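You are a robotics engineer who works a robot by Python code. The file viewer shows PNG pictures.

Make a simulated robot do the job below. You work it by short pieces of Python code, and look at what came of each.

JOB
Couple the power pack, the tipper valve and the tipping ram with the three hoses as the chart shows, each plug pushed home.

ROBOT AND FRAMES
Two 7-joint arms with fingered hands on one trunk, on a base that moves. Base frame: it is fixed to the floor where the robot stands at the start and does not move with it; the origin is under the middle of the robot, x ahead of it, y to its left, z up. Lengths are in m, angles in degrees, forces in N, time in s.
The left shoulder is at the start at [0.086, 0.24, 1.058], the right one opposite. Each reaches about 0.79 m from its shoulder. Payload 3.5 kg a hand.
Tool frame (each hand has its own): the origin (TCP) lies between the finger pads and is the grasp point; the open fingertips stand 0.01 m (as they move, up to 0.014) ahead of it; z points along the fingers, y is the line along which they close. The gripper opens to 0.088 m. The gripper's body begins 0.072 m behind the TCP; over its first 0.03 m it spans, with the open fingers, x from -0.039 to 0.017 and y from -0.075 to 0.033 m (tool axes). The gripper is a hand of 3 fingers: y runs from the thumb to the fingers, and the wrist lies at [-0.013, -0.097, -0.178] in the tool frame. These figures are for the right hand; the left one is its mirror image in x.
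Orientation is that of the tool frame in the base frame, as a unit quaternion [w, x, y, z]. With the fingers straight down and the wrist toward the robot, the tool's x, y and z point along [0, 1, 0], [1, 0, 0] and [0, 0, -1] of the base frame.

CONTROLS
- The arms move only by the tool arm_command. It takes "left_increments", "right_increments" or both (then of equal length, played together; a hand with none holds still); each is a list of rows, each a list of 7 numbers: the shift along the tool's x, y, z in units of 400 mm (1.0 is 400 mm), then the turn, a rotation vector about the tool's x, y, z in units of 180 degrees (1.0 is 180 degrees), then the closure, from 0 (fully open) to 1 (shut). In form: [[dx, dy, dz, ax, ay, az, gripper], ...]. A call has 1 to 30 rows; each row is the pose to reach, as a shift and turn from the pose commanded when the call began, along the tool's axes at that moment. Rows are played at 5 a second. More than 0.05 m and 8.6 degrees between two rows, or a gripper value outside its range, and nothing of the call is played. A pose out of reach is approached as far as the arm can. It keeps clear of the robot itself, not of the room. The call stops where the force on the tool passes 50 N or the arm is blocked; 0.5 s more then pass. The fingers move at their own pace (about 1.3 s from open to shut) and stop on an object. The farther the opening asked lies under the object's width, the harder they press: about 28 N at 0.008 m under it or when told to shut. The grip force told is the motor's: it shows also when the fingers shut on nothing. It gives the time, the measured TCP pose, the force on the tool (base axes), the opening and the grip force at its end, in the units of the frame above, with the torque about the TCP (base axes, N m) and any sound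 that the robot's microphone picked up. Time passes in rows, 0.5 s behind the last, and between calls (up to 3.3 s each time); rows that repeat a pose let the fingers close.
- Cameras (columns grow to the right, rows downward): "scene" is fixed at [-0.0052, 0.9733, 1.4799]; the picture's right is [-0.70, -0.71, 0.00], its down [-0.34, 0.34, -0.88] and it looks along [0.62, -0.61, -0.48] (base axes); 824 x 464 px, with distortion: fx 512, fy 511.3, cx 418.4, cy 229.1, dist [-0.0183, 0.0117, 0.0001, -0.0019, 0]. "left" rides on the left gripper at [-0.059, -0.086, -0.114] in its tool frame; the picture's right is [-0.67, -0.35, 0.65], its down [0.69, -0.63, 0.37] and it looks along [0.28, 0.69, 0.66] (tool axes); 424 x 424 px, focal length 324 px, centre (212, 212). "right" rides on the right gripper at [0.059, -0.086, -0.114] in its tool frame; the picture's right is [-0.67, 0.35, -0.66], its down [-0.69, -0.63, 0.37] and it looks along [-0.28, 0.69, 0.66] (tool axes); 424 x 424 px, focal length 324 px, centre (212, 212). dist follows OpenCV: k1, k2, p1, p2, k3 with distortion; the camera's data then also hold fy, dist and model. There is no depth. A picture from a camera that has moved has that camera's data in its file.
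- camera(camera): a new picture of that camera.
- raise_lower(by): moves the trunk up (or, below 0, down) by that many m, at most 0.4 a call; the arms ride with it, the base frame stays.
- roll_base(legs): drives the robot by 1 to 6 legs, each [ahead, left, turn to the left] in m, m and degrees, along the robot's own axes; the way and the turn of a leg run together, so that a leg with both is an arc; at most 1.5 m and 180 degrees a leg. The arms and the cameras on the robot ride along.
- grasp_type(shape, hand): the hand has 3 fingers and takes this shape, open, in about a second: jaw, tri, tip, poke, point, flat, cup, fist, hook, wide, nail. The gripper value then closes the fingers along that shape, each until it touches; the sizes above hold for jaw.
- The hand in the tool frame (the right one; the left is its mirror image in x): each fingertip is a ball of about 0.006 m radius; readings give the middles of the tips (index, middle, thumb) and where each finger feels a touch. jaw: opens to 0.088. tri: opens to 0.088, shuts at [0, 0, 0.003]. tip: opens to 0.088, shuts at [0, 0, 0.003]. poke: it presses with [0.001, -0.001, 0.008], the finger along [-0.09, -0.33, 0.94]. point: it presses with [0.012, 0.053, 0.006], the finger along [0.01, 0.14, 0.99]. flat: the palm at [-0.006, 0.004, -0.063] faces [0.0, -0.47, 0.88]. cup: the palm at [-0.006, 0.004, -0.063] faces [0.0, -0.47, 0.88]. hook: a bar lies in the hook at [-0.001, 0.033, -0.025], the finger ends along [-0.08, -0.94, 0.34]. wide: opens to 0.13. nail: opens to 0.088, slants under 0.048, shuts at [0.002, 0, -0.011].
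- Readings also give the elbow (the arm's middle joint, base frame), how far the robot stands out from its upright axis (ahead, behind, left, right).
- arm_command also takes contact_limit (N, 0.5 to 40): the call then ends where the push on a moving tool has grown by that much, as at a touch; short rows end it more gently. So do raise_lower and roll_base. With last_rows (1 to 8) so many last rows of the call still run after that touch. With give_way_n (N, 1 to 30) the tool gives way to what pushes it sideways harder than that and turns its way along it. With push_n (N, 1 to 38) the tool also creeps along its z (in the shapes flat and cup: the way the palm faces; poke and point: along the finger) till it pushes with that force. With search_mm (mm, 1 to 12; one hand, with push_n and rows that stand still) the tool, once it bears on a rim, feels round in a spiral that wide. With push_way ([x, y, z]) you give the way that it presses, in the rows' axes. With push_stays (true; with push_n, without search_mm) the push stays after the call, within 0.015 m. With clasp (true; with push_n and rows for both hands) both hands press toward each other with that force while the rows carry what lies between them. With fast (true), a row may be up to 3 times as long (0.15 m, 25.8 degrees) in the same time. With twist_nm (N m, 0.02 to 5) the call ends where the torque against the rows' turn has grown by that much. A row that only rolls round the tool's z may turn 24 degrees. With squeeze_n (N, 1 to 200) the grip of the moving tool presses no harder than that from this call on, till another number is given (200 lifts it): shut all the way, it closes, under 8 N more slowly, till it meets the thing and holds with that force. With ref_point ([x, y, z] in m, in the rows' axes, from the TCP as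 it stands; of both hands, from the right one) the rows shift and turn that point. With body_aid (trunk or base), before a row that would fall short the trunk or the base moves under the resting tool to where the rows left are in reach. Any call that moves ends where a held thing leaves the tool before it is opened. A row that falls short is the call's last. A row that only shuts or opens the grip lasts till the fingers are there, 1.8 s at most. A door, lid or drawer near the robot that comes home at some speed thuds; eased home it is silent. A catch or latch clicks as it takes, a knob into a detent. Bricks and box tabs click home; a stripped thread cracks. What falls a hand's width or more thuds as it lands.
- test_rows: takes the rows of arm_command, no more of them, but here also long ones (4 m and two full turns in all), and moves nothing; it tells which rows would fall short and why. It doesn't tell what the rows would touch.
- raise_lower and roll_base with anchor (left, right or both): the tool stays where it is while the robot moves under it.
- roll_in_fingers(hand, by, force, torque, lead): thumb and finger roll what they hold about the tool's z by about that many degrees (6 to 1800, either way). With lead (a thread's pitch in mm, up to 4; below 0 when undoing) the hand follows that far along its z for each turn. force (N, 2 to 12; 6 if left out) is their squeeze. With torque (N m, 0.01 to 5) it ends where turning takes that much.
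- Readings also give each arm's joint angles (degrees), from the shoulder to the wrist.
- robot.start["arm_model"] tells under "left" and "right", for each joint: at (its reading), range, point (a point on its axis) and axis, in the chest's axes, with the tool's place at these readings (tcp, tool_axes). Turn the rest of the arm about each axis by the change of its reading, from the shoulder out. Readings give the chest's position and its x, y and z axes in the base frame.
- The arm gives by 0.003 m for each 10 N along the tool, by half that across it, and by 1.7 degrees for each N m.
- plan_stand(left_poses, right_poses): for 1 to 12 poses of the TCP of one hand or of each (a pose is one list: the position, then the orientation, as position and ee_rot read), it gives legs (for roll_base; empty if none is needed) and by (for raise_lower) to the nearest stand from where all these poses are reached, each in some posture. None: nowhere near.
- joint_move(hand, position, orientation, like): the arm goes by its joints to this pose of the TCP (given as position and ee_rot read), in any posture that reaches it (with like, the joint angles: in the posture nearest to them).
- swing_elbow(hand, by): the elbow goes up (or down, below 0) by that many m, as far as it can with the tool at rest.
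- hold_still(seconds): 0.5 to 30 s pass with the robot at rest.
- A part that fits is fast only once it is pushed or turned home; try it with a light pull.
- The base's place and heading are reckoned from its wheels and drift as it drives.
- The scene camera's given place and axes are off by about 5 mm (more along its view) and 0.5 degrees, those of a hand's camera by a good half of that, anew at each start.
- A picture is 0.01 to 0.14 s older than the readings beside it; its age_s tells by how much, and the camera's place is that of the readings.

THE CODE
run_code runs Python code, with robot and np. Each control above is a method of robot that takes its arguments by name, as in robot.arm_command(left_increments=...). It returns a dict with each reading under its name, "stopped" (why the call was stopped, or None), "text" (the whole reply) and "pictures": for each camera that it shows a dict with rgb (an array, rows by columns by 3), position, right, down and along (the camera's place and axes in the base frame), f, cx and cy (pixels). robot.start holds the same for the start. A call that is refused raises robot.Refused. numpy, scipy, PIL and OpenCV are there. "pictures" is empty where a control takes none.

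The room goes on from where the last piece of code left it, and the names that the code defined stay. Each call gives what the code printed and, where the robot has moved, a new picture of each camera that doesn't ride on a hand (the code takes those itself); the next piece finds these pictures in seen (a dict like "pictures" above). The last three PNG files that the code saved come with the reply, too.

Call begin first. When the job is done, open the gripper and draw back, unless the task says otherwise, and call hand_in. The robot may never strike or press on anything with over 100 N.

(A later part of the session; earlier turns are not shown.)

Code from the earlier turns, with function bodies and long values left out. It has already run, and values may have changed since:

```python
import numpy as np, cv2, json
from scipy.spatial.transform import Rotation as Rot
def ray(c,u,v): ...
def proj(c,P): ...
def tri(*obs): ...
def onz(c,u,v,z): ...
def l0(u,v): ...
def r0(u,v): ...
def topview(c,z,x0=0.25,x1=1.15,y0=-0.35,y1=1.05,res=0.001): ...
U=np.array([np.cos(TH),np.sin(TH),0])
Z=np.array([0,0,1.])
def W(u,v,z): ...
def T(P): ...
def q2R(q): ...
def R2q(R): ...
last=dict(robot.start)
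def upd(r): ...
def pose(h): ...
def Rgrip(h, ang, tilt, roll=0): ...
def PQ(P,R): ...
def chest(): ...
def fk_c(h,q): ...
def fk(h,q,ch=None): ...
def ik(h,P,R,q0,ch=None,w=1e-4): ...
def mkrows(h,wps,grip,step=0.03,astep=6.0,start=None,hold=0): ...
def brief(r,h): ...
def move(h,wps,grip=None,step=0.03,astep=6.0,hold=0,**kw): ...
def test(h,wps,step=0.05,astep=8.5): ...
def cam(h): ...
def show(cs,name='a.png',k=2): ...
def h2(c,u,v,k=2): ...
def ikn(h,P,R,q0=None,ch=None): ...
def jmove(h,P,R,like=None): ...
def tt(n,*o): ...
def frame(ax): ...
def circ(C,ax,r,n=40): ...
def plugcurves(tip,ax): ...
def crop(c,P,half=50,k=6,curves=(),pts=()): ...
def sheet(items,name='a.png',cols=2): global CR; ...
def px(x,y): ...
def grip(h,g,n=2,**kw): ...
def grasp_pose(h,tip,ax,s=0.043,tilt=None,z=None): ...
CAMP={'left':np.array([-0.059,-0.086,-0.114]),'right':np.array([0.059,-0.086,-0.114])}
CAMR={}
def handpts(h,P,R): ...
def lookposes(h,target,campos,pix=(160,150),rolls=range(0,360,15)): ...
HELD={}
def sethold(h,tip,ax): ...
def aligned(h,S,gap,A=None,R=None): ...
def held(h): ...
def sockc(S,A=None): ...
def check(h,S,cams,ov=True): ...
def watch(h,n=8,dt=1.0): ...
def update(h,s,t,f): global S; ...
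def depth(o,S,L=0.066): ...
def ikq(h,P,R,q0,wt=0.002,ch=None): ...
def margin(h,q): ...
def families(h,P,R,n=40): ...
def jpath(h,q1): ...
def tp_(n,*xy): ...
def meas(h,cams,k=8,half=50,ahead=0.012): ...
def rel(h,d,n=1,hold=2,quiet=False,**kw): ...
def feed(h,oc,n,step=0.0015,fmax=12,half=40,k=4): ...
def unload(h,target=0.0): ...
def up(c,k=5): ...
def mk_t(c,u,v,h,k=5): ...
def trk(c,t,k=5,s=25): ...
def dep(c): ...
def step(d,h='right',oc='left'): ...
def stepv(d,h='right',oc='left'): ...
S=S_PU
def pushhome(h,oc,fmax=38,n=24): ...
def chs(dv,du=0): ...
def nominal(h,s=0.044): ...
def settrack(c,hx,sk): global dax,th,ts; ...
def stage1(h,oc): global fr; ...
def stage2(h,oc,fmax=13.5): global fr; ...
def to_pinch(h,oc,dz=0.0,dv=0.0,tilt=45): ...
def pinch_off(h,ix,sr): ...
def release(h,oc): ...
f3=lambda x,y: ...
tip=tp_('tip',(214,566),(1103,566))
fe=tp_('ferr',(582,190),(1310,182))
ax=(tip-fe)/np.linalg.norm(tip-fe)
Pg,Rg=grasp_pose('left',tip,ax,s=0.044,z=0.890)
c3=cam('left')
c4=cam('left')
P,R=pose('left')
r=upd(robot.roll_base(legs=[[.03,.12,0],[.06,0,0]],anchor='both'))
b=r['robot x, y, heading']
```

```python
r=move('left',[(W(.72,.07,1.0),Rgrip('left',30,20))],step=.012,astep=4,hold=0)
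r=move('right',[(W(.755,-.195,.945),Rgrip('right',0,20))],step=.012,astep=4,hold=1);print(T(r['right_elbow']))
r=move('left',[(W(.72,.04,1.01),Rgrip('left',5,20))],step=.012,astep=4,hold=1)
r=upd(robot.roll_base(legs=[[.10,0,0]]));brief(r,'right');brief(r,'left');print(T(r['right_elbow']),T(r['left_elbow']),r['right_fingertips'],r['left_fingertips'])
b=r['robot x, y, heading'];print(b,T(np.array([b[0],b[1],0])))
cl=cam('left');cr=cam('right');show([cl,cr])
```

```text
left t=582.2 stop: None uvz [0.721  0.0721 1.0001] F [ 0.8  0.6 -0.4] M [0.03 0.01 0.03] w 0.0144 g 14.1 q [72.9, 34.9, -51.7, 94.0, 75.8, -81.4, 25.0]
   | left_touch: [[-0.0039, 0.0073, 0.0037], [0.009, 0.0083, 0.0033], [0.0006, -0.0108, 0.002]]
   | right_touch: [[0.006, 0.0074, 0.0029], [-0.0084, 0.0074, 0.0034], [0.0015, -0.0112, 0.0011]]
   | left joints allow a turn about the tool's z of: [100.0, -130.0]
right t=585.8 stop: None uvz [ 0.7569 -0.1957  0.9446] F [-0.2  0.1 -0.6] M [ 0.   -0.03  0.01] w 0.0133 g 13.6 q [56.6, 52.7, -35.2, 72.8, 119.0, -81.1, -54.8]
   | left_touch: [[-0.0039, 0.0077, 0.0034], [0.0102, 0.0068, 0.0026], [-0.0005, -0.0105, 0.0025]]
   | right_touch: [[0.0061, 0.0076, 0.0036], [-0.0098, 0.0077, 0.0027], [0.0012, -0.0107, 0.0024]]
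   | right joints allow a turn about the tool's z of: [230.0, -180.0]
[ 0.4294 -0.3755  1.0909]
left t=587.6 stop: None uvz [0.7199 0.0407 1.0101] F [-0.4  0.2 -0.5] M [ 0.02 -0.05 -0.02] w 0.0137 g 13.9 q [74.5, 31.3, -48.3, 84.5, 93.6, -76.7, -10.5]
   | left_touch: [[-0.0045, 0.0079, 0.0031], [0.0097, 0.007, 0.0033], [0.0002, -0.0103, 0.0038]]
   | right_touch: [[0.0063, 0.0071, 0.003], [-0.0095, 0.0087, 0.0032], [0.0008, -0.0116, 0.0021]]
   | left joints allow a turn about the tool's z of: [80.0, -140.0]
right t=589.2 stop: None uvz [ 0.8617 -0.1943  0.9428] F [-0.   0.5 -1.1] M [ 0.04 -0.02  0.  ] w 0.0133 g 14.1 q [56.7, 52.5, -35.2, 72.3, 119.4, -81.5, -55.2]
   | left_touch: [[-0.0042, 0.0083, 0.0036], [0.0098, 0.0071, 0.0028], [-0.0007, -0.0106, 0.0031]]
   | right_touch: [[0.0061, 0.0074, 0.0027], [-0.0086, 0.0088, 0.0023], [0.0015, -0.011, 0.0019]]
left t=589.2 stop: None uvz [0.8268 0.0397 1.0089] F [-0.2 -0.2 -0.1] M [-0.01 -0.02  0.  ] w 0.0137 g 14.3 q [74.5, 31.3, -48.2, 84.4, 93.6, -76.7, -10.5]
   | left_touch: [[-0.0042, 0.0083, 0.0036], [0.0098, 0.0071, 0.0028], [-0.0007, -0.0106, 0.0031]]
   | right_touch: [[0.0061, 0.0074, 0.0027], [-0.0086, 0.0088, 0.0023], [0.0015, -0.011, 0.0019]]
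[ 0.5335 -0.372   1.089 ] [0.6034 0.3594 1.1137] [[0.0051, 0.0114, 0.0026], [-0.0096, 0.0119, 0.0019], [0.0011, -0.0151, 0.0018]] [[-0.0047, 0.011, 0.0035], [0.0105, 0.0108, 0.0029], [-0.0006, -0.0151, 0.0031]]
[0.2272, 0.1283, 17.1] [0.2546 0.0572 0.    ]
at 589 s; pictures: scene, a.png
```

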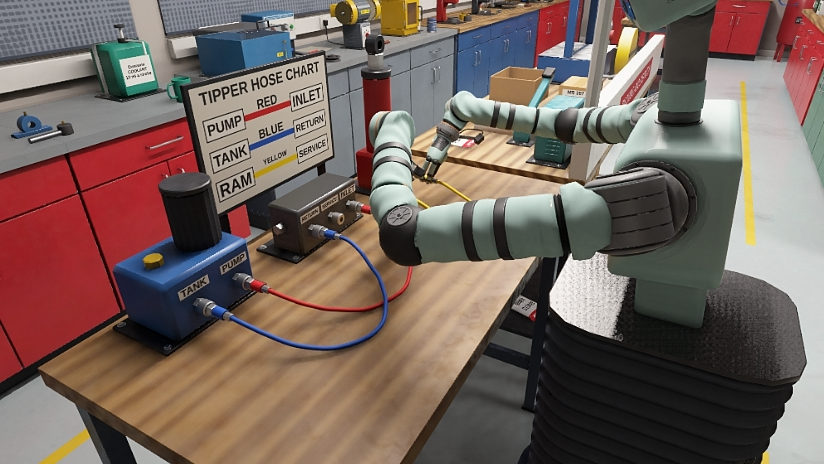

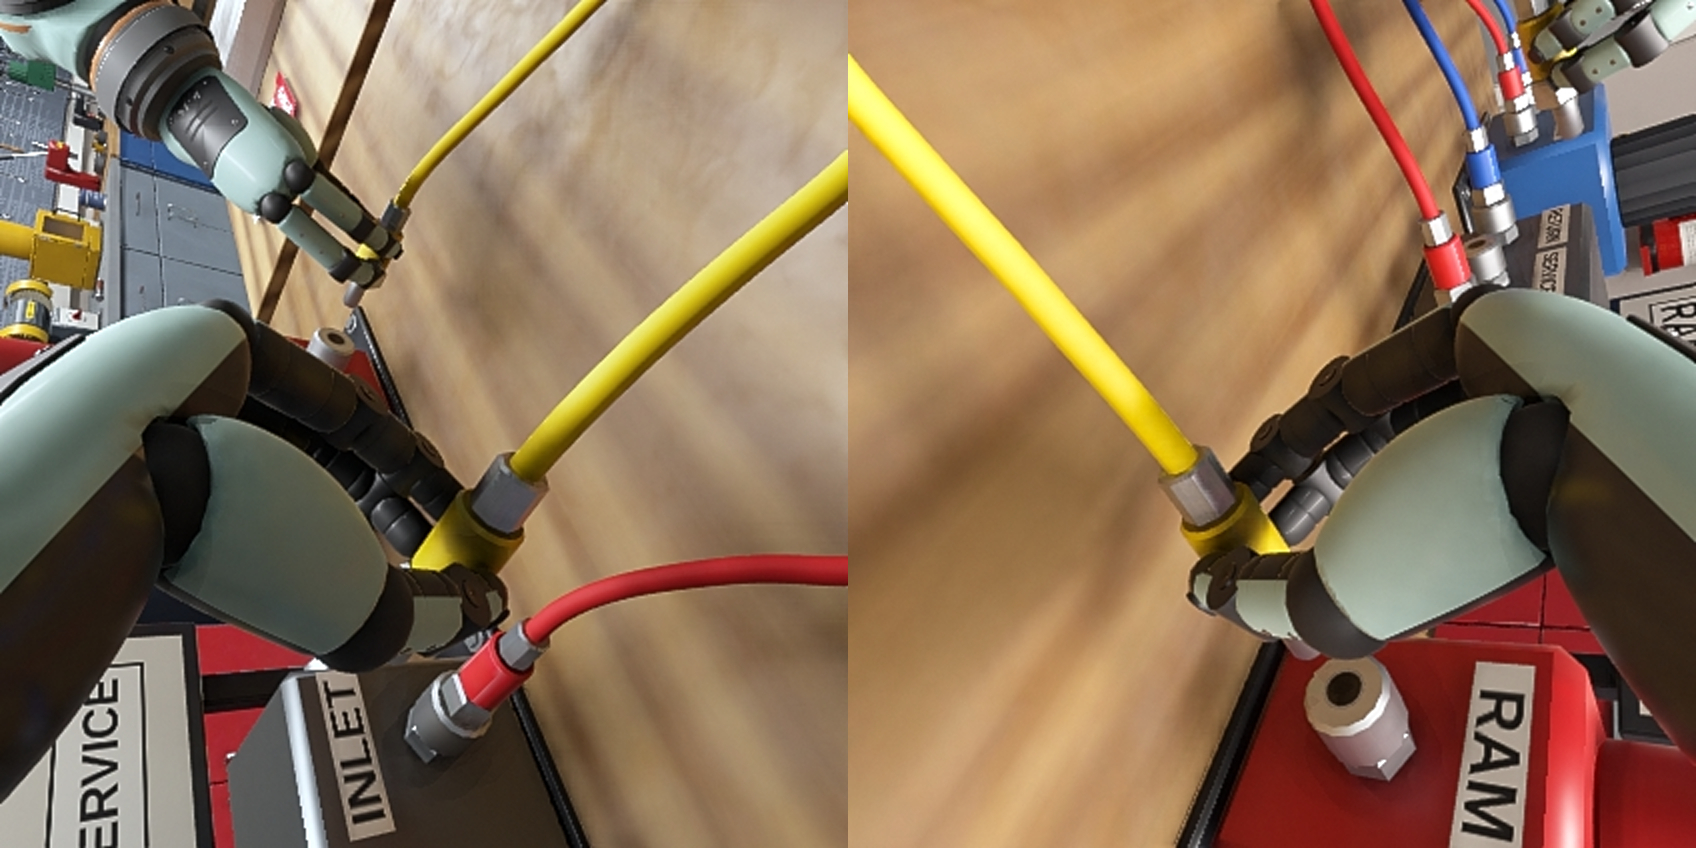

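```python
nominal('right');nominal('left')
tgt=W(.91,-.193,.942)
for cp in [W(.79,.075,1.09),W(.80,.07,1.07)]:
  for pix in [(215,135),(255,160)]:
    print(T(cp),pix)
    d=tgt-cp;d/=np.linalg.norm(d)
    dc=CAMR['left']@np.array([(pix[0]-212)/324.3,(pix[1]-212)/324.3,1]);dc/=np.linalg.norm(dc)
    Rb=Rot.align_vectors([d],[dc])[0].as_matrix()
    for ro in range(0,360,10):
        R=Rot.from_rotvec(d*np.radians(ro)).as_matrix()@Rb;P=cp-R@CAMP['left'];a=T(R@HELD['left'][1])
        if a[0]<0.85: continue
        q,e=ikn('left',P,R);hp=np.array([T(x) for x in handpts('left',P,R)])
        print('  ',ro,'tcp',np.round(T(P),3),'a',np.round(a,2),'tip',np.round(T(P+R@HELD['left'][0]),3),'q',np.round(q),round(e,4),'zmin %.3f vmin %.3f'%(hp[:,2].min(),hp[:,1].min()))
```

```text
[0.79  0.075 1.09 ] (215, 135)
   160 tcp [ 0.876 -0.004  0.989] a [ 0.91  0.23 -0.34] tip [0.916 0.006 0.971] q [ 78.  12. -31.  47.  97. -81. -17.] 0.0001 zmin 0.972 vmin -0.062
   170 tcp [ 0.883 -0.005  0.996] a [ 0.97  0.17 -0.19] tip [0.926 0.003 0.985] q [ 79.  13. -33.  49.  94. -79. -23.] 0.0001 zmin 0.981 vmin -0.066
   180 tcp [ 0.89  -0.007  1.005] a [ 0.99  0.1  -0.04] tip [ 0.934 -0.002  1.   ] q [ 79.  13. -35.  53.  90. -77. -28.] 0.0001 zmin 0.993 vmin -0.069
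   190 tcp [ 0.895 -0.01   1.014] a [0.99 0.02 0.11] tip [ 0.94  -0.009  1.016] q [ 79.  14. -37.  57.  87. -75. -33.] 0.0001 zmin 1.006 vmin -0.072
   200 tcp [ 0.898 -0.013  1.024] a [ 0.97 -0.07  0.24] tip [ 0.942 -0.016  1.032] q [ 79.  15. -39.  61.  82. -73. -37.] 0.0001 zmin 1.013 vmin -0.078
   210 tcp [ 0.9   -0.018  1.033] a [ 0.91 -0.16  0.37] tip [ 0.942 -0.025  1.048] q [ 79.  16. -41.  65.  78. -71. -42.] 0.0001 zmin 1.019 vmin -0.084
[0.79  0.075 1.09 ] (255, 160)
   130 tcp [ 0.878 -0.013  0.998] a [ 0.87  0.25 -0.43] tip [ 0.917 -0.003  0.977] q [ 75.  13. -30.  50.  99. -74. -15.] 0.0001 zmin 0.974 vmin -0.068
   140 tcp [ 0.884 -0.014  1.006] a [ 0.94  0.2  -0.29] tip [ 0.925 -0.006  0.99 ] q [ 76.  14. -31.  51.  97. -73. -21.] 0.0001 zmin 0.982 vmin -0.072
   150 tcp [ 0.888 -0.017  1.014] a [ 0.98  0.14 -0.14] tip [ 0.932 -0.011  1.005] q [ 77.  14. -33.  53.  95. -72. -28.] 0.0001 zmin 0.992 vmin -0.076
   160 tcp [ 0.891 -0.02   1.022] a [1.   0.06 0.01] tip [ 0.936 -0.018  1.02 ] q [ 77.  15. -35.  56.  92. -71. -33.] 0.0001 zmin 1.003 vmin -0.080
   170 tcp [ 0.893 -0.024  1.03 ] a [ 0.99 -0.02  0.15] tip [ 0.937 -0.025  1.034] q [ 78.  15. -36.  59.  89. -69. -39.] 0.0001 zmin 1.015 vmin -0.085
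   180 tcp [ 0.893 -0.028  1.038] a [ 0.95 -0.11  0.29] tip [ 0.936 -0.034  1.049] q [ 77.  16. -38.  63.  86. -68. -44.] 0.0001 zmin 1.028 vmin -0.089
   190 tcp [ 0.891 -0.033  1.046] a [ 0.89 -0.21  0.41] tip [ 0.932 -0.043  1.062] q [ 77.  17. -40.  67.  83. -67. -49.] 0.0001 zmin 1.038 vmin -0.093
[0.8  0.07 1.07] (215, 135)
   150 tcp [ 0.883 -0.015  0.971] a [ 0.9   0.21 -0.37] tip [ 0.923 -0.007  0.952] q [ 79.   8. -28.  37.  98. -78. -25.] 0.0001 zmin 0.952 vmin -0.073
   160 tcp [ 0.891 -0.015  0.979] a [ 0.96  0.16 -0.23] tip [ 0.933 -0.009  0.966] q [ 79.   9. -31.  41.  95. -76. -30.] 0.0001 zmin 0.961 vmin -0.075
   170 tcp [ 0.897 -0.017  0.987] a [ 0.99  0.1  -0.07] tip [ 0.942 -0.013  0.981] q [ 79.  10. -34.  45.  92. -73. -35.] 0.0001 zmin 0.972 vmin -0.077
   180 tcp [ 0.903 -0.019  0.996] a [1.   0.02 0.08] tip [ 0.948 -0.018  0.997] q [ 79.  12. -36.  50.  88. -71. -39.] 0.0001 zmin 0.984 vmin -0.080
   190 tcp [ 0.906 -0.022  1.006] a [ 0.97 -0.05  0.22] tip [ 0.951 -0.025  1.013] q [ 79.  13. -39.  55.  84. -68. -43.] 0.0001 zmin 0.998 vmin -0.084
   200 tcp [ 0.908 -0.027  1.016] a [ 0.92 -0.14  0.35] tip [ 0.951 -0.033  1.029] q [ 78.  14. -41.  60.  80. -66. -47.] 0.0001 zmin 1.005 vmin -0.090
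   210 tcp [ 0.908 -0.031  1.026] a [ 0.85 -0.23  0.47] tip [ 0.948 -0.041  1.045] q [ 78.  15. -43.  64.  75. -63. -51.] 0.0001 zmin 1.011 vmin -0.095
[0.8  0.07 1.07] (255, 160)
   120 tcp [ 0.886 -0.023  0.982] a [ 0.86  0.22 -0.47] tip [ 0.923 -0.015  0.958] q [ 76.  10. -27.  40. 102. -71. -23.] 0.0001 zmin 0.955 vmin -0.078
   130 tcp [ 0.891 -0.024  0.989] a [ 0.93  0.18 -0.32] tip [ 0.933 -0.018  0.972] q [ 77.  10. -29.  43. 100. -70. -29.] 0.0001 zmin 0.962 vmin -0.082
   140 tcp [ 0.896 -0.026  0.997] a [ 0.98  0.12 -0.17] tip [ 0.94  -0.022  0.986] q [ 77.  11. -31.  46.  97. -69. -35.] 0.0001 zmin 0.972 vmin -0.085
   150 tcp [ 0.899 -0.029  1.005] a [ 1.    0.06 -0.02] tip [ 0.944 -0.027  1.001] q [ 77.  12. -33.  49.  95. -67. -40.] 0.0001 zmin 0.983 vmin -0.089
   160 tcp [ 0.901 -0.033  1.014] a [ 0.99 -0.01  0.13] tip [ 0.946 -0.034  1.016] q [ 77.  13. -35.  53.  92. -66. -45.] 0.0001 zmin 0.995 vmin -0.093
   170 tcp [ 0.901 -0.037  1.022] a [ 0.96 -0.1   0.27] tip [ 0.945 -0.041  1.031] q [ 77.  14. -37.  57.  89. -64. -50.] 0.0001 zmin 1.008 vmin -0.097
   180 tcp [ 0.9   -0.041  1.03 ] a [ 0.9  -0.18  0.39] tip [ 0.941 -0.05   1.045] q [ 76.  15. -39.  62.  85. -62. -55.] 0.0001 zmin 1.022 vmin -0.101
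at 589 s; pictures: none, as the robot has not moved
```

```python
cp=W(.785,.075,1.09);pix=(215,135)
d=tgt-cp;d/=np.linalg.norm(d)
dc=CAMR['left']@np.array([(pix[0]-212)/324.3,(pix[1]-212)/324.3,1]);dc/=np.linalg.norm(dc)
Rb=Rot.align_vectors([d],[dc])[0].as_matrix()
best=max(range(0,360,5),key=lambda ro:T(Rot.from_rotvec(d*np.radians(ro)).as_matrix()@Rb@HELD['left'][1])@np.array([1,0,0.0]))
R=Rot.from_rotvec(d*np.radians(best)).as_matrix()@Rb;P=cp-R@CAMP['left'];print(best,T(P),T(R@HELD['left'][1]))
r=move('left',[(P,R)],step=.01,astep=3,hold=2,contact_limit=5)
r=grip('right',1.0,2,squeeze_n=12)
cl=cam('left');cr=cam('right');meas('right',[cr,cl],ahead=.014)
```

```text
185 [ 0.8888 -0.0066  1.0097] [0.9964 0.0771 0.0339]
left t=593.5 stop: None uvz [ 0.8854 -0.0074  1.0119] F [-0.3 -0.4  0. ] M [ 0.01  0.01 -0.01] w 0.0139 g 14.0 q [81.2, 18.4, -46.1, 58.7, 92.9, -70.6, -26.5]
   | left_mean force: [-0.05, 0.15, -0.6]
   | left_touch: [[-0.0063, 0.0084, 0.0037], [0.0092, 0.0068, 0.0034], [-0.0012, -0.0104, 0.0019]]
   | right_mean force: [0.04, -0.36, -0.58]
   | right_touch: [[0.0064, 0.0076, 0.0031], [-0.0091, 0.007, 0.003], [0.001, -0.0108, 0.0015]]
   | left joints allow a turn about the tool's z of: [30.0, -140.0]
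right t=594.1 stop: None uvz [ 0.8581 -0.1959  0.944 ] F [ 0.1  0.5 -0.3] M [-0.03 -0.03  0.  ] w 0.0138 g 12.8 q [56.7, 52.6, -35.1, 72.5, 119.4, -81.5, -55.1]
   | left_mean force: [-0.04, -0.1, -0.83]
   | left_touch: [[-0.0062, 0.008, 0.0025], [0.009, 0.0072, 0.0042], [-0.0013, -0.0112, 0.0022]]
   | right_mean force: [0.26, -0.35, -0.8]
   | right_touch: [[0.0051, 0.0076, 0.0033], [-0.0086, 0.0077, 0.0034], [0.0005, -0.0111, 0.0016]]
   | right joints allow a turn about the tool's z of: [230.0, -180.0]
   tips [[0.0047, 0.0113, 0.0035], [-0.0096, 0.0119, 0.0019], [0.0011, -0.0151, 0.0018]]
at 594 s; pictures: scene, a.png
```

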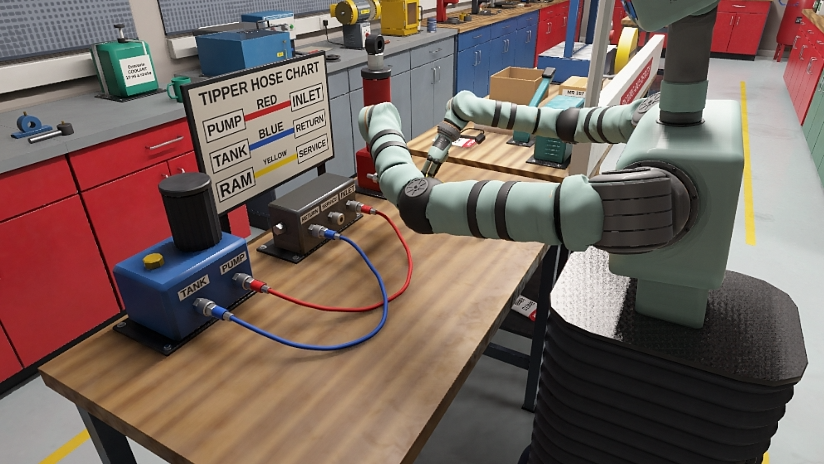

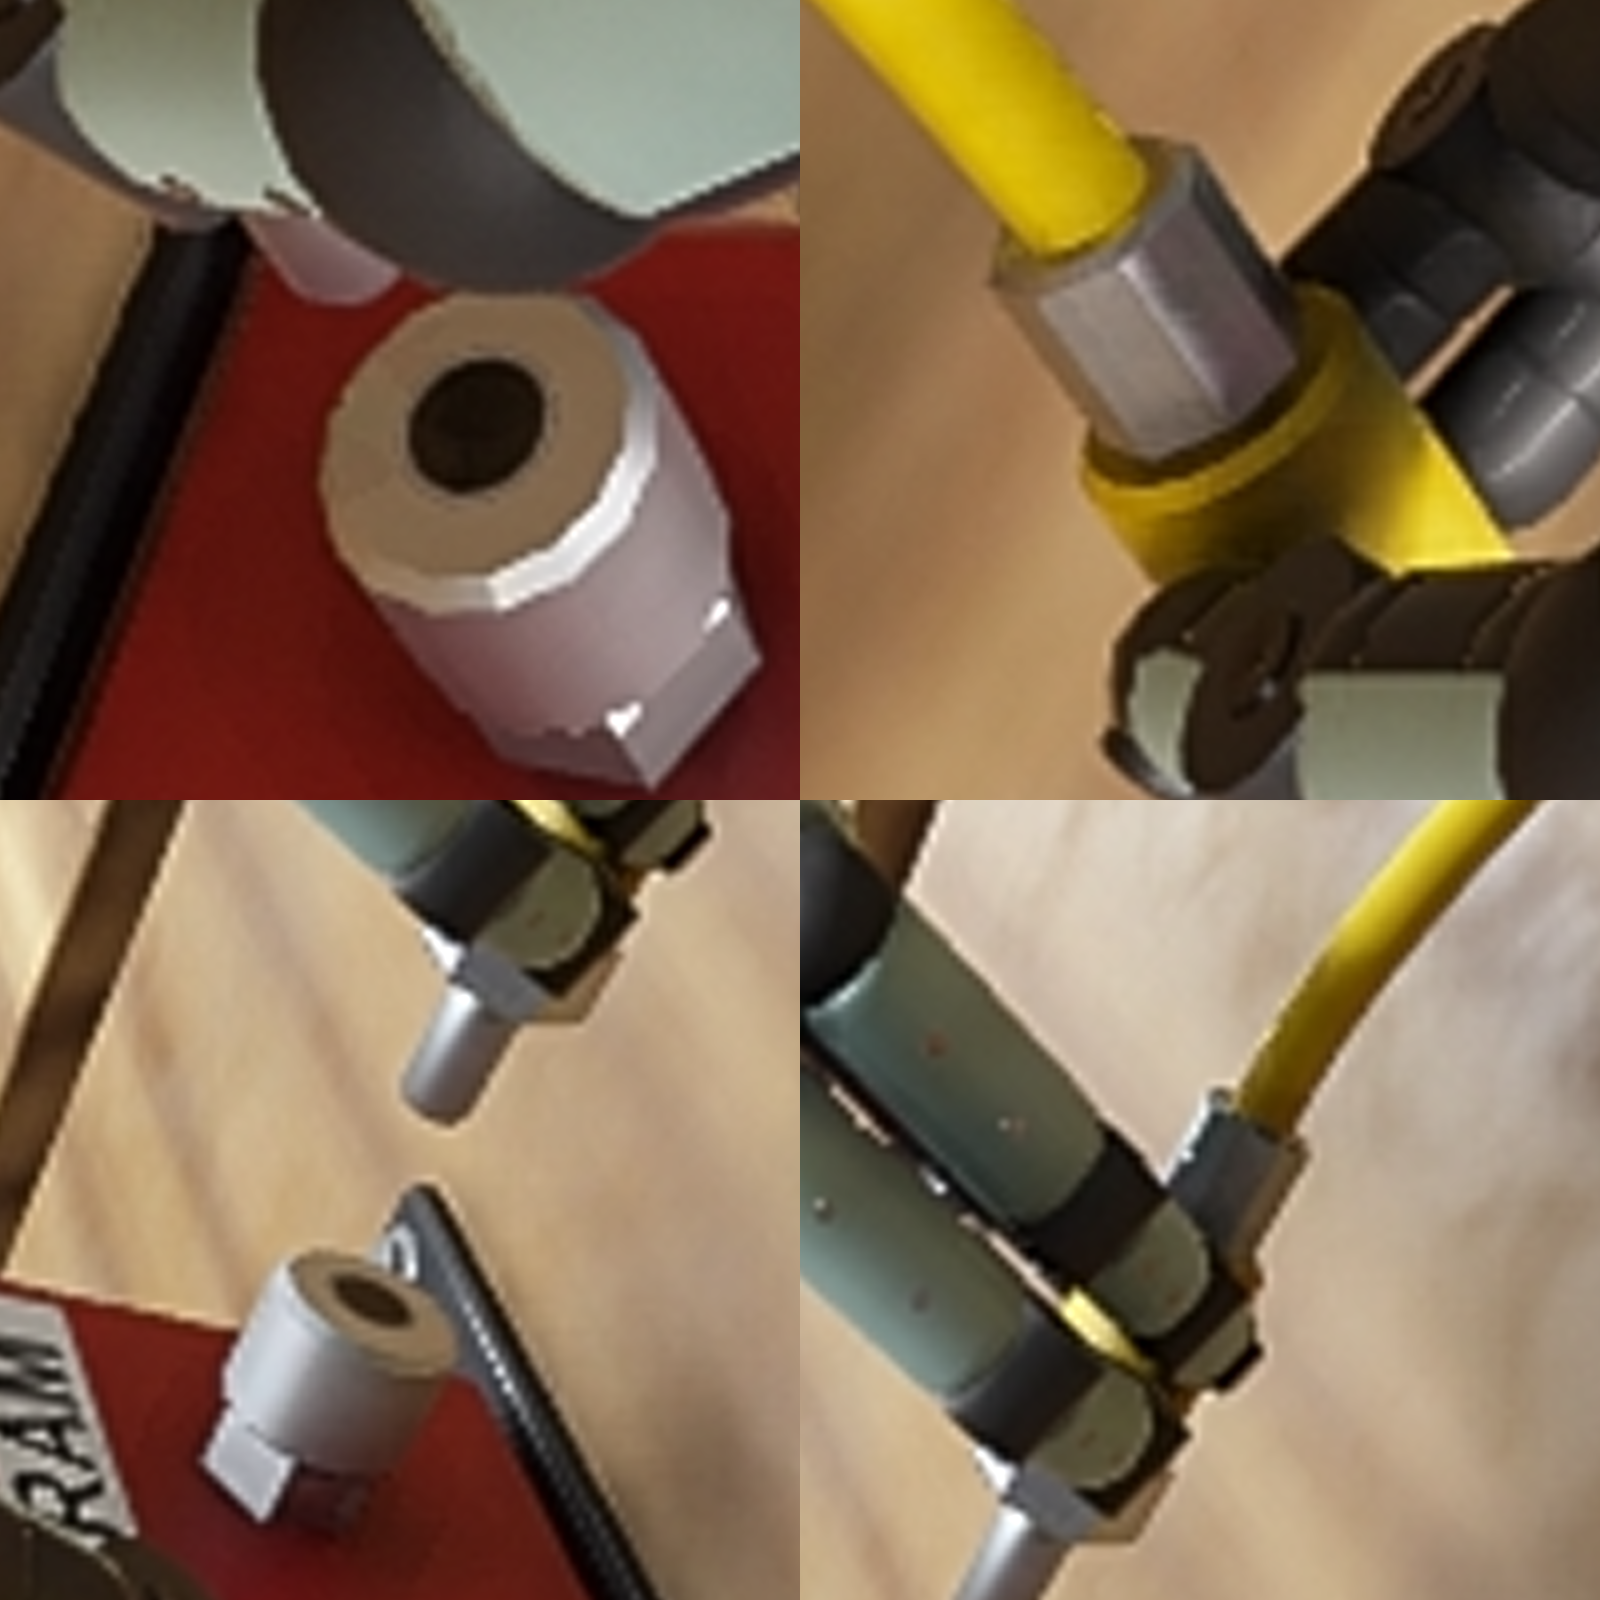

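```python
update('right',[(476,425),(372,1300)],[(342,258),(430,1108)],[(1092,213),(1259,1118)])
r=move('right',aligned('right',S,0.006),step=.004,astep=1,hold=3,contact_limit=4)
cl=cam('left');cr=cam('right');meas('right',[cr,cl],k=10,half=40,ahead=0)
```

```text
sock [ 0.9285 -0.191   0.9412] [0.5 0.5]
tip [ 0.9026 -0.1949  0.943 ] [0.9 0.9]
ferr [ 0.8362 -0.1937  0.94  ] [0.9 0.9]
axis [ 0.9988 -0.0181  0.0448] len 0.06643174525758853 tip-sock [-0.0259 -0.0039  0.0018]
held (array([-0.0415,  0.001 ,  0.0159]), array([-0.9555, -0.0184,  0.2943]))
right t=596.1 stop: None uvz [ 0.8798 -0.1918  0.9447] F [ 0.1 -0.6 -0.7] M [0.03 0.01 0.02] w 0.0118 g 12.2 q [62.1, 47.9, -36.4, 61.0, 122.3, -86.9, -58.0]
   | left_mean force: [0.0, 0.11, -0.61]
   | left_touch: [[-0.0057, 0.0083, 0.0033], [0.0089, 0.0071, 0.0024], [-0.0011, -0.0111, 0.0029]]
   | right_mean force: [0.14, -0.02, -0.7]
   | right_touch: [[0.0055, 0.0086, 0.0031], [-0.009, 0.0088, 0.0033], [-0.0005, -0.0109, 0.0038]]
   | right joints allow a turn about the tool's z of: [220.0, -40.0]
at 596 s; pictures: scene, a.png
```

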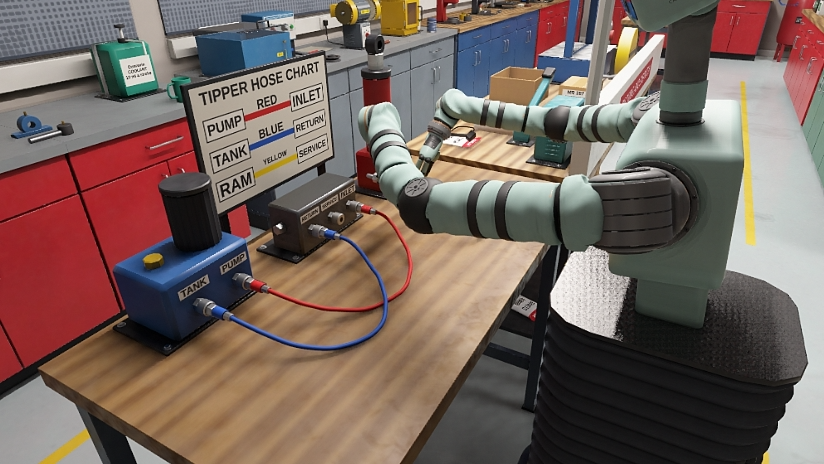

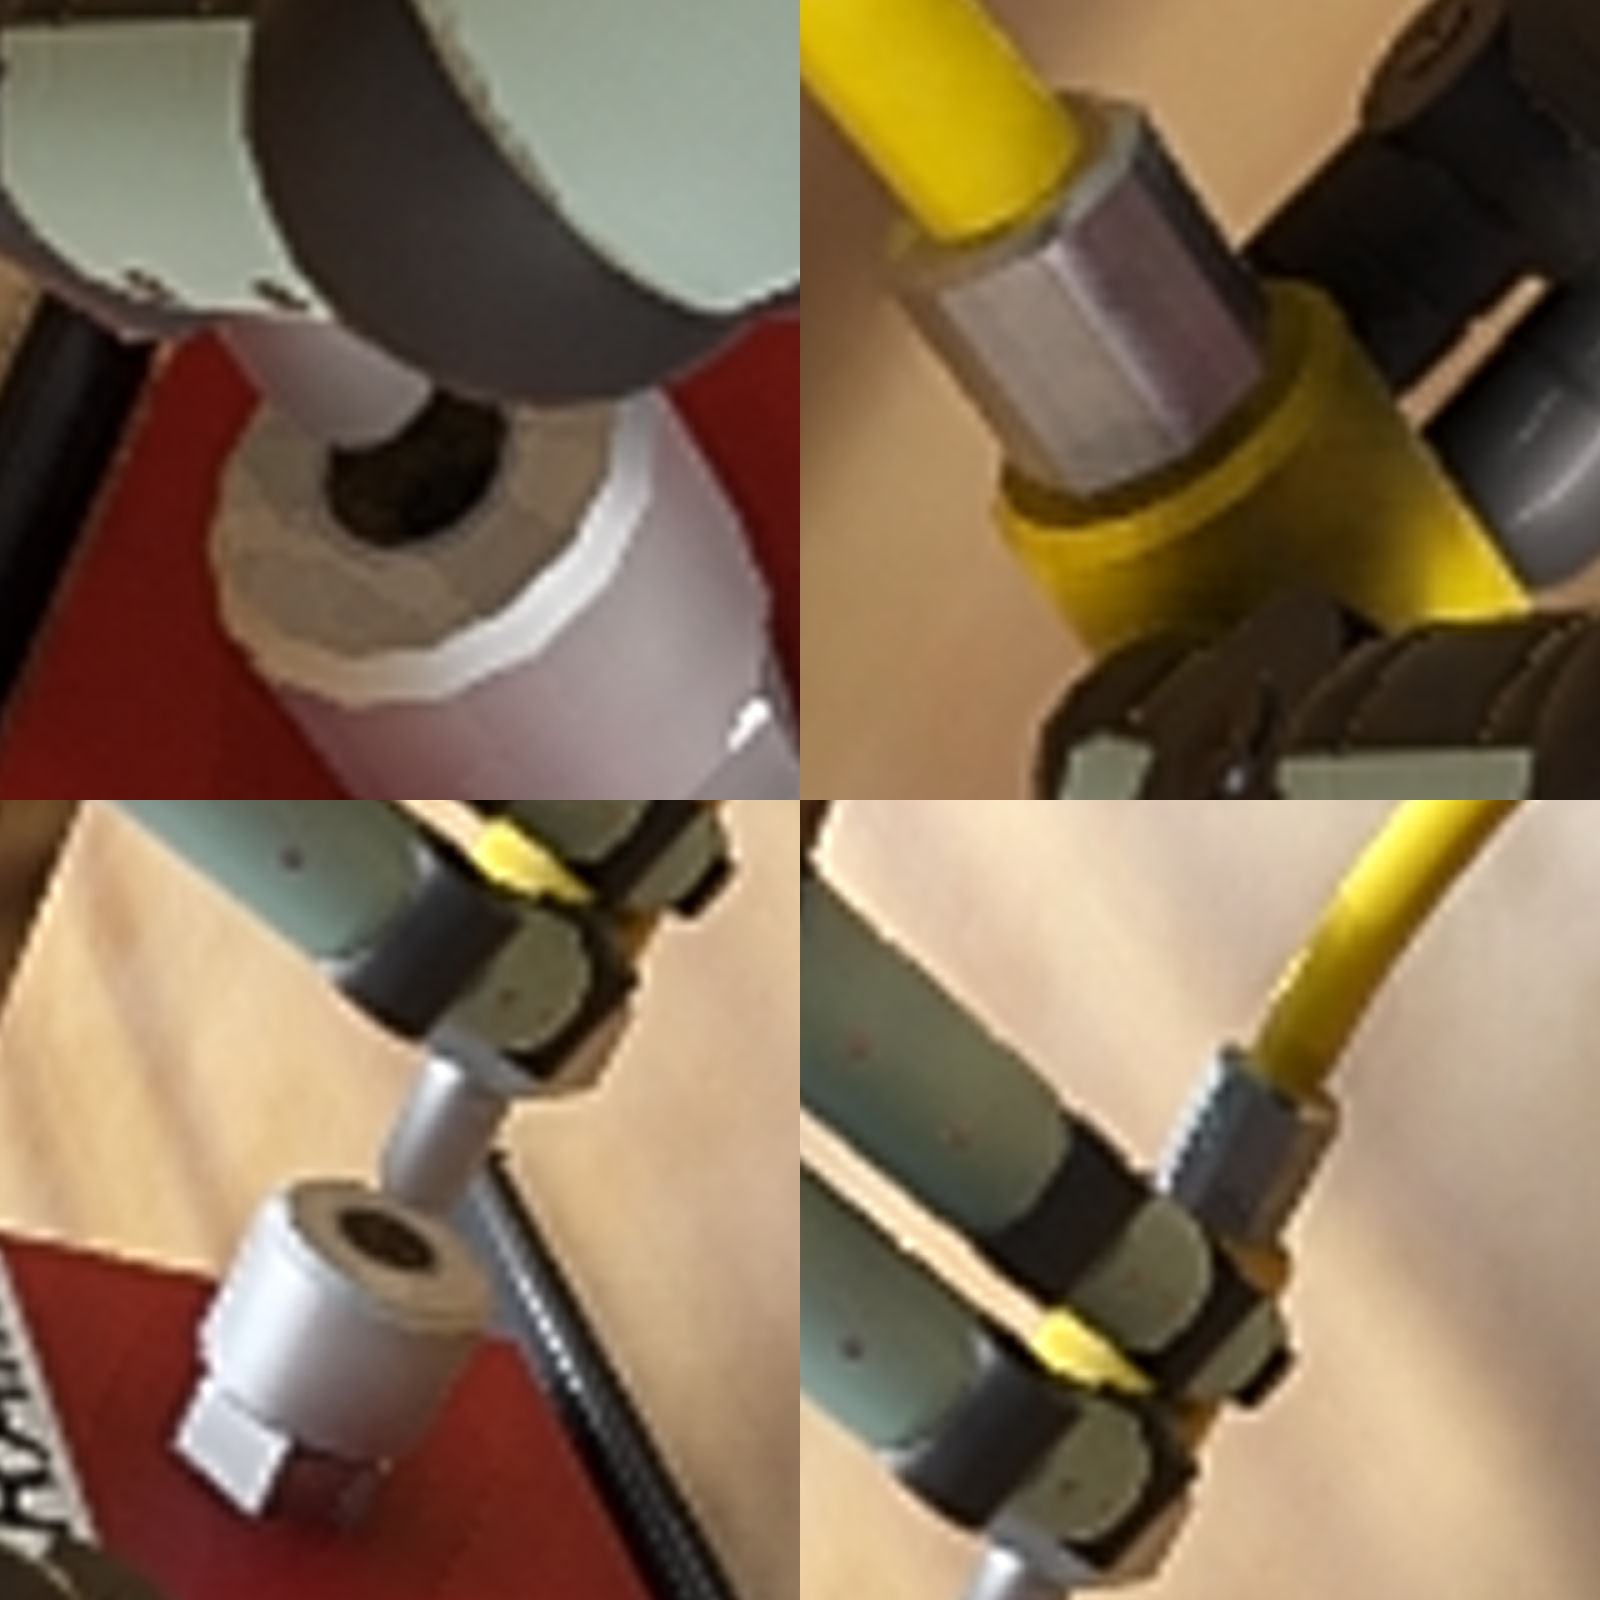

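```python
update('right',[(415,465),(385,1238)],[(352,388),(415,1194)],[(1015,185),(1281,1078)])
settrack(cl,(480,1075),(330,1320))
```

```text
sock [ 0.9283 -0.1909  0.9413] [0.7 0.7]
tip [ 0.9223 -0.1906  0.9404] [0.9 0.9]
ferr [ 0.8558 -0.19    0.9398] [0.9 0.9]
axis [ 0.9999 -0.0087  0.0081] len 0.06652392521245556 tip-sock [-0.006   0.0003 -0.0009]
held (array([-0.0393,  0.0002,  0.0168]), array([-0.9568, -0.0329,  0.2889]))
at 596 s; pictures: none, as the robot has not moved
```

```python
r=rel('right',W(0,-.0003,.0008),1,hold=2)
r=rel('right',U*.013,7,hold=1,contact_limit=4)
cl=cam('left');cr=cam('right');print(dep(cl));sheet([crop(cr,S,40,10),crop(cl,S,40,10)])
```

```text
right t=597.0 stop: None uvz [ 0.8805 -0.1936  0.9455] F [ 0.4  0.2 -0.8] M [-0.02  0.01 -0.01] w 0.0118 g 11.7 q [62.4, 47.8, -36.4, 60.7, 122.4, -87.1, -57.9]
   | left_mean force: [0.03, -0.32, -0.49]
   | left_touch: [[-0.0059, 0.0088, 0.0033], [0.0091, 0.0067, 0.0026], [-0.0007, -0.0114, 0.0016]]
   | right_mean force: [-0.11, -0.07, -1.0]
   | right_touch: [[0.0045, 0.0078, 0.0019], [-0.0085, 0.0078, 0.0032], [-0.0001, -0.0109, 0.0027]]
   | right joints allow a turn about the tool's z of: [220.0, -40.0]
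right t=598.8 stop: None uvz [ 0.8906 -0.1926  0.9472] F [-4.  -0.1 -0.9] M [-0.01  0.01 -0.01] w 0.0118 g 12.2 q [64.6, 45.7, -36.4, 55.2, 122.6, -88.4, -60.1]
   | left_touch: [[-0.0062, 0.0075, 0.0036], [0.0097, 0.0075, 0.0035], [0.0003, -0.0103, 0.0025]]
   | right_touch: [[0.0049, 0.0081, 0.003], [-0.0093, 0.0072, 0.0024], [0.001, -0.011, 0.0028]]
   | right joints allow a turn about the tool's z of: [210.0, -30.0]
(10.8, 0.82, 0.97)
at 599 s; pictures: scene, a.png
```

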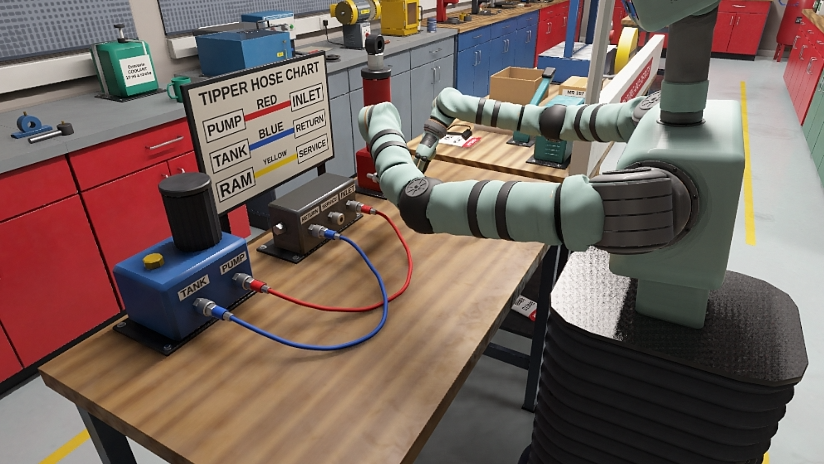

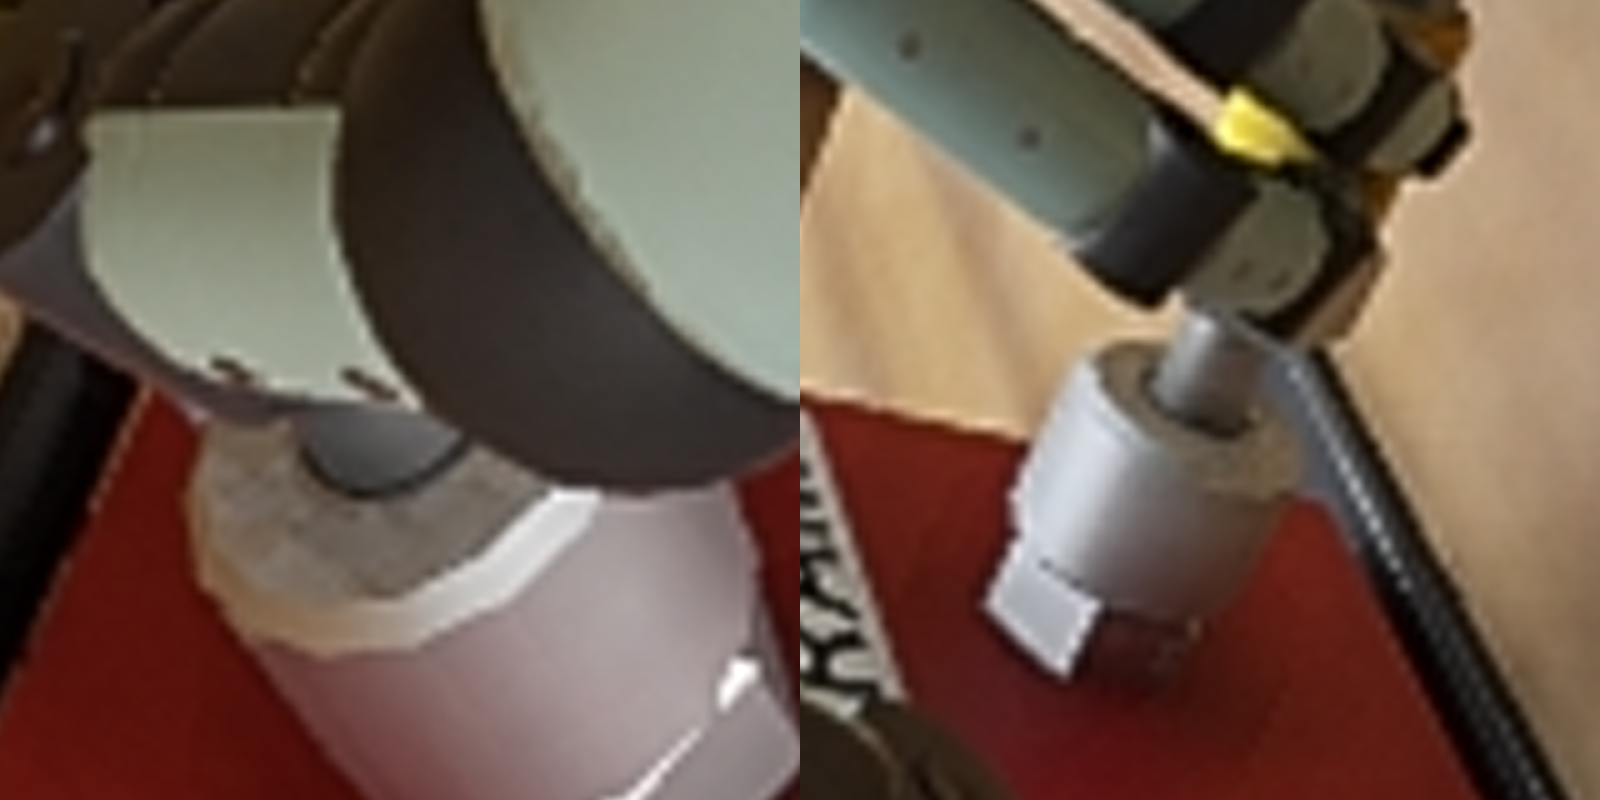

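```python
tp,a=held('right');u1,v1=proj(cl,tp-a*.064);th=mk_t(cl,u1,v1,6);print(dep(cl))
stage2('right','left')
```

```text
(-0.7, 1.0, 0.97)
right t=599.7 stop: None uvz [ 0.8911 -0.1932  0.9459] F [-3.9 -0.4 -0.3] M [ 0.01  0.05 -0.01] w 0.0102 g 23.7 q [64.7, 45.5, -36.4, 54.8, 122.6, -88.4, -60.3]
   | left_mean force: [-0.54, -0.14, -0.8]
   | left_touch: [[-0.0059, 0.0074, 0.003], [0.0088, 0.0085, 0.004], [-0.0003, -0.0106, 0.0016]]
   | right_mean force: [-3.17, -1.11, -0.75]
   | right_touch: [[0.0032, 0.0074, 0.0027], [-0.008, 0.0081, 0.0039], [0.0008, -0.0108, 0.0029]]
   | right joints allow a turn about the tool's z of: [210.0, -30.0]
   tips [[0.0043, 0.0111, 0.0035], [-0.0078, 0.0122, 0.0042], [0.0004, -0.0143, 0.0029]]
(1.0, 0.88, 0.97) [-6.6  0.6 -0.8] [0.02 0.03 0.  ] [0.0043, 0.0111, 0.0035] [0.0004, -0.0143, 0.0029] None
(2.0, 0.94, 0.97) [-8.6  0.4 -0.6] [0.01 0.03 0.01] [0.0043, 0.0111, 0.0035] [0.0004, -0.0143, 0.0029] None
(2.5, 0.96, 0.97) [-9.8  0.9 -0.2] [ 0.01  0.06 -0.02] [0.0043, 0.0111, 0.0035] [0.0019, -0.0145, 0.0031] None
(3.4, 0.89, 0.96) [-6.3 -0.9 -0.3] [ 0.01 -0.03 -0.11] [0.009, 0.0097, 0.0034] [0.0026, -0.0148, 0.0023] None
(4.9, 0.92, 0.97) [-7.  -2.3 -0.3] [-0.03  0.02 -0.11] [0.009, 0.0097, 0.0034] [0.0026, -0.0148, 0.0023] None
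(7.0, 0.93, 0.96) [-8.2 -2.5 -0.1] [-0.02  0.01 -0.14] [0.009, 0.0097, 0.0034] [0.0026, -0.0148, 0.0023] None
(8.8, 0.93, 0.95) [-11.3  -0.4  -0. ] [-0.    0.05  0.03] [0.0049, 0.0109, 0.0029] [0.0026, -0.014, 0.0033] None
(8.3, 0.9, 0.94) [-14.8   0.6  -0.4] [-0.05  0.01  0.11] [0.0003, 0.0111, 0.0035] [0.0026, -0.014, 0.0033] None
at 607 s; pictures: scene, a.png
```

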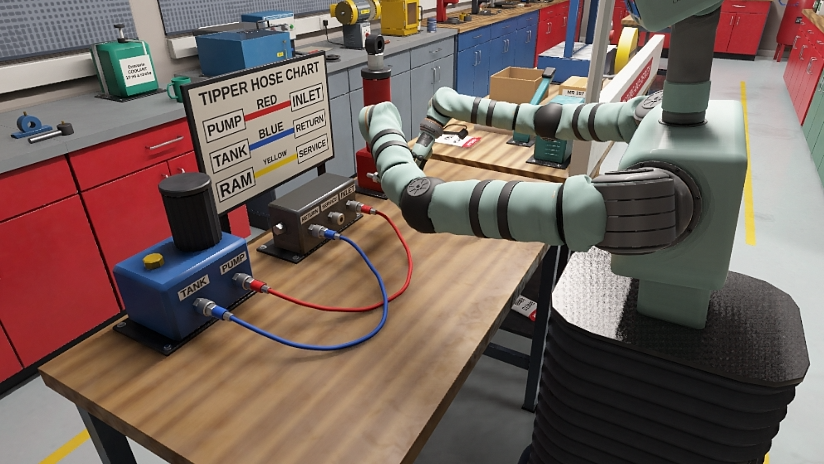

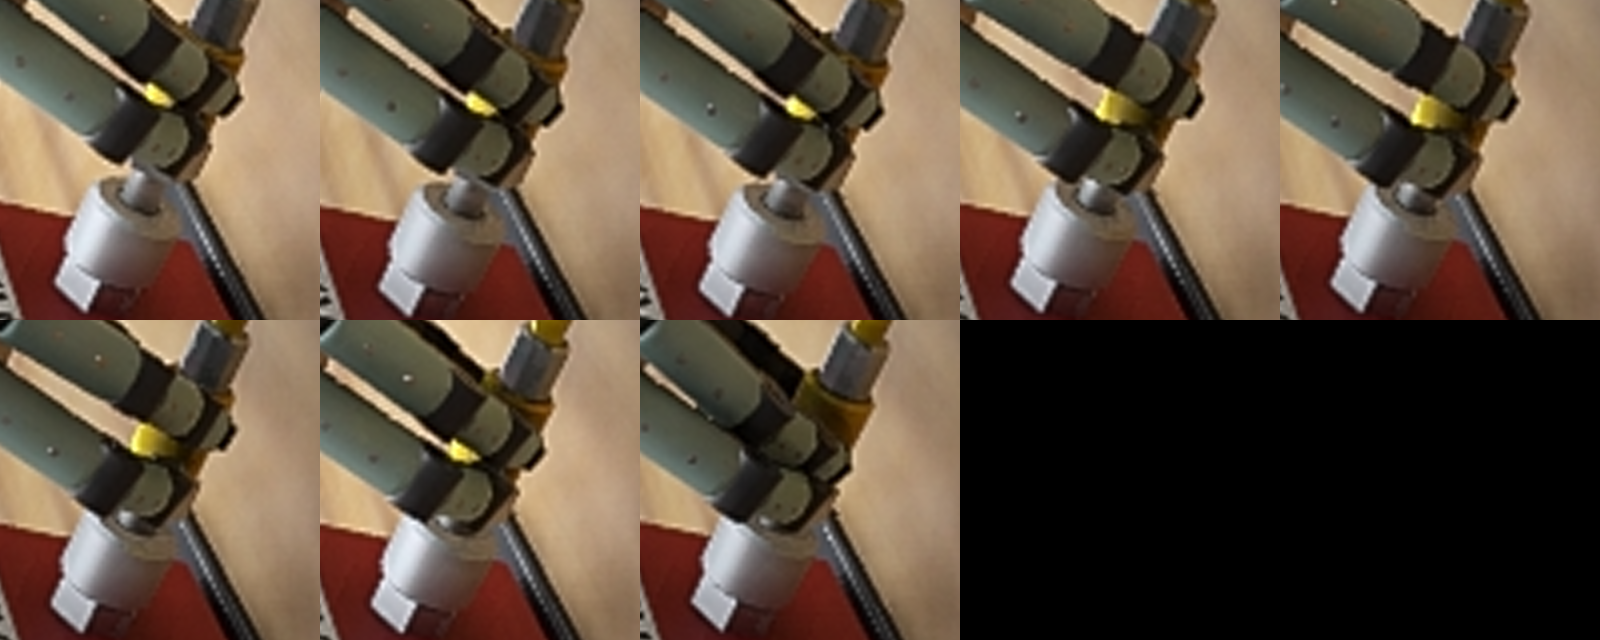

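```python
cr,cl=to_pinch('right','left',dz=-0.003,dv=-0.001)
P,R=pose('right');ft=[P+R@np.array(x) for x in last['right_fingertips']];print([T(x) for x in ft])
```

```text
right t=611.1 stop: None uvz [ 0.8988 -0.1928  0.9445] F [-0.3  0.3  0.6] M [-0.    0.03  0.02] w 0.0357 g 0.0 q [65.9, 44.3, -36.3, 52.0, 122.4, -88.9, -61.2]
   | left_mean force: [-0.26, 0.04, -0.71]
   | left_touch: [[-0.0059, 0.008, 0.0032], [0.0088, 0.0076, 0.003], [-0.0015, -0.0111, 0.0016]]
   | right_mean force: [0.05, -0.39, -0.43]
   | right joints allow a turn about the tool's z of: [210.0, -20.0]
   tips [[0.0059, 0.0238, 0.0027], [-0.0087, 0.0229, 0.003], [-0.0002, -0.0249, 0.002]]
right t=612.8 stop: None uvz [ 0.8886 -0.1911  0.9758] F [-0.4 -0.6 -0.1] M [-0.02 -0.02  0.02] w 0.0356 g 0.0 q [66.0, 47.8, -36.1, 58.9, 123.9, -90.5, -55.3]
   | left_touch: [[-0.0053, 0.0075, 0.0026], [0.0097, 0.0071, 0.0033], [-0.0011, -0.0107, 0.0026]]
   | right joints allow a turn about the tool's z of: [210.0, -40.0]
right t=614.8 stop: None uvz [ 0.8567 -0.2125  1.0117] F [0.  0.  0.8] M [-0.03 -0.    0.04] w 0.0356 g 0.0 q [44.1, 60.7, -22.8, 93.8, 105.7, -62.0, -64.7]
   | left_touch: [[-0.0049, 0.0076, 0.0033], [0.009, 0.0075, 0.003], [-0.0014, -0.0111, 0.002]]
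   | right joints allow a turn about the tool's z of: [120.0, -250.0]
right t=617.2 stop: None uvz [ 0.8568 -0.2123  1.0117] F [-0.3  0.5 -0.4] M [0.02 0.03 0.  ] w 0.0339 g 0.0 q [44.1, 60.7, -22.8, 93.8, 105.8, -62.0, -64.7]
   | left_mean force: [-0.15, 0.07, -0.71]
   | left_touch: [[-0.0055, 0.0077, 0.0036], [0.0103, 0.0079, 0.0031], [0.0, -0.0109, 0.0017]]
   | right_mean force: [0.09, 0.23, 0.14]
   | right joints allow a turn about the tool's z of: [120.0, -250.0]
   tips [[-0.0002, 0.0236, 0.0043], [-0.0072, -0.0027, -0.0396], [-0.0003, -0.025, 0.003]]
right t=618.6 stop: None uvz [ 0.874  -0.1923  0.9696] F [0.1 0.4 0.6] M [-0.04  0.01  0.  ] w 0.0348 g 0.0 q [44.8, 54.4, -26.0, 89.1, 99.8, -59.1, -66.9]
   | left_touch: [[-0.0044, 0.0081, 0.003], [0.0105, 0.0079, 0.0036], [-0.0003, -0.0112, 0.0027]]
   | right joints allow a turn about the tool's z of: [100.0, -260.0]
right t=620.2 stop: None uvz [ 0.8799 -0.1915  0.9405] F [0.  0.5 0.2] M [ 0.02 -0.02  0.01] w 0.0348 g 0.0 q [42.9, 51.4, -26.1, 85.7, 98.7, -56.7, -72.0]
   | left_touch: [[-0.0047, 0.0082, 0.003], [0.0097, 0.0074, 0.0032], [-0.0002, -0.011, 0.0025]]
   | right joints allow a turn about the tool's z of: [100.0, -260.0]
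elbow [ 0.488  -0.3866  1.0408]
[array([ 0.8832, -0.1679,  0.9376]), array([ 0.8569, -0.1942,  0.9735]), array([ 0.8818, -0.2153,  0.9392])]
at 620 s; pictures: scene, a.png
```

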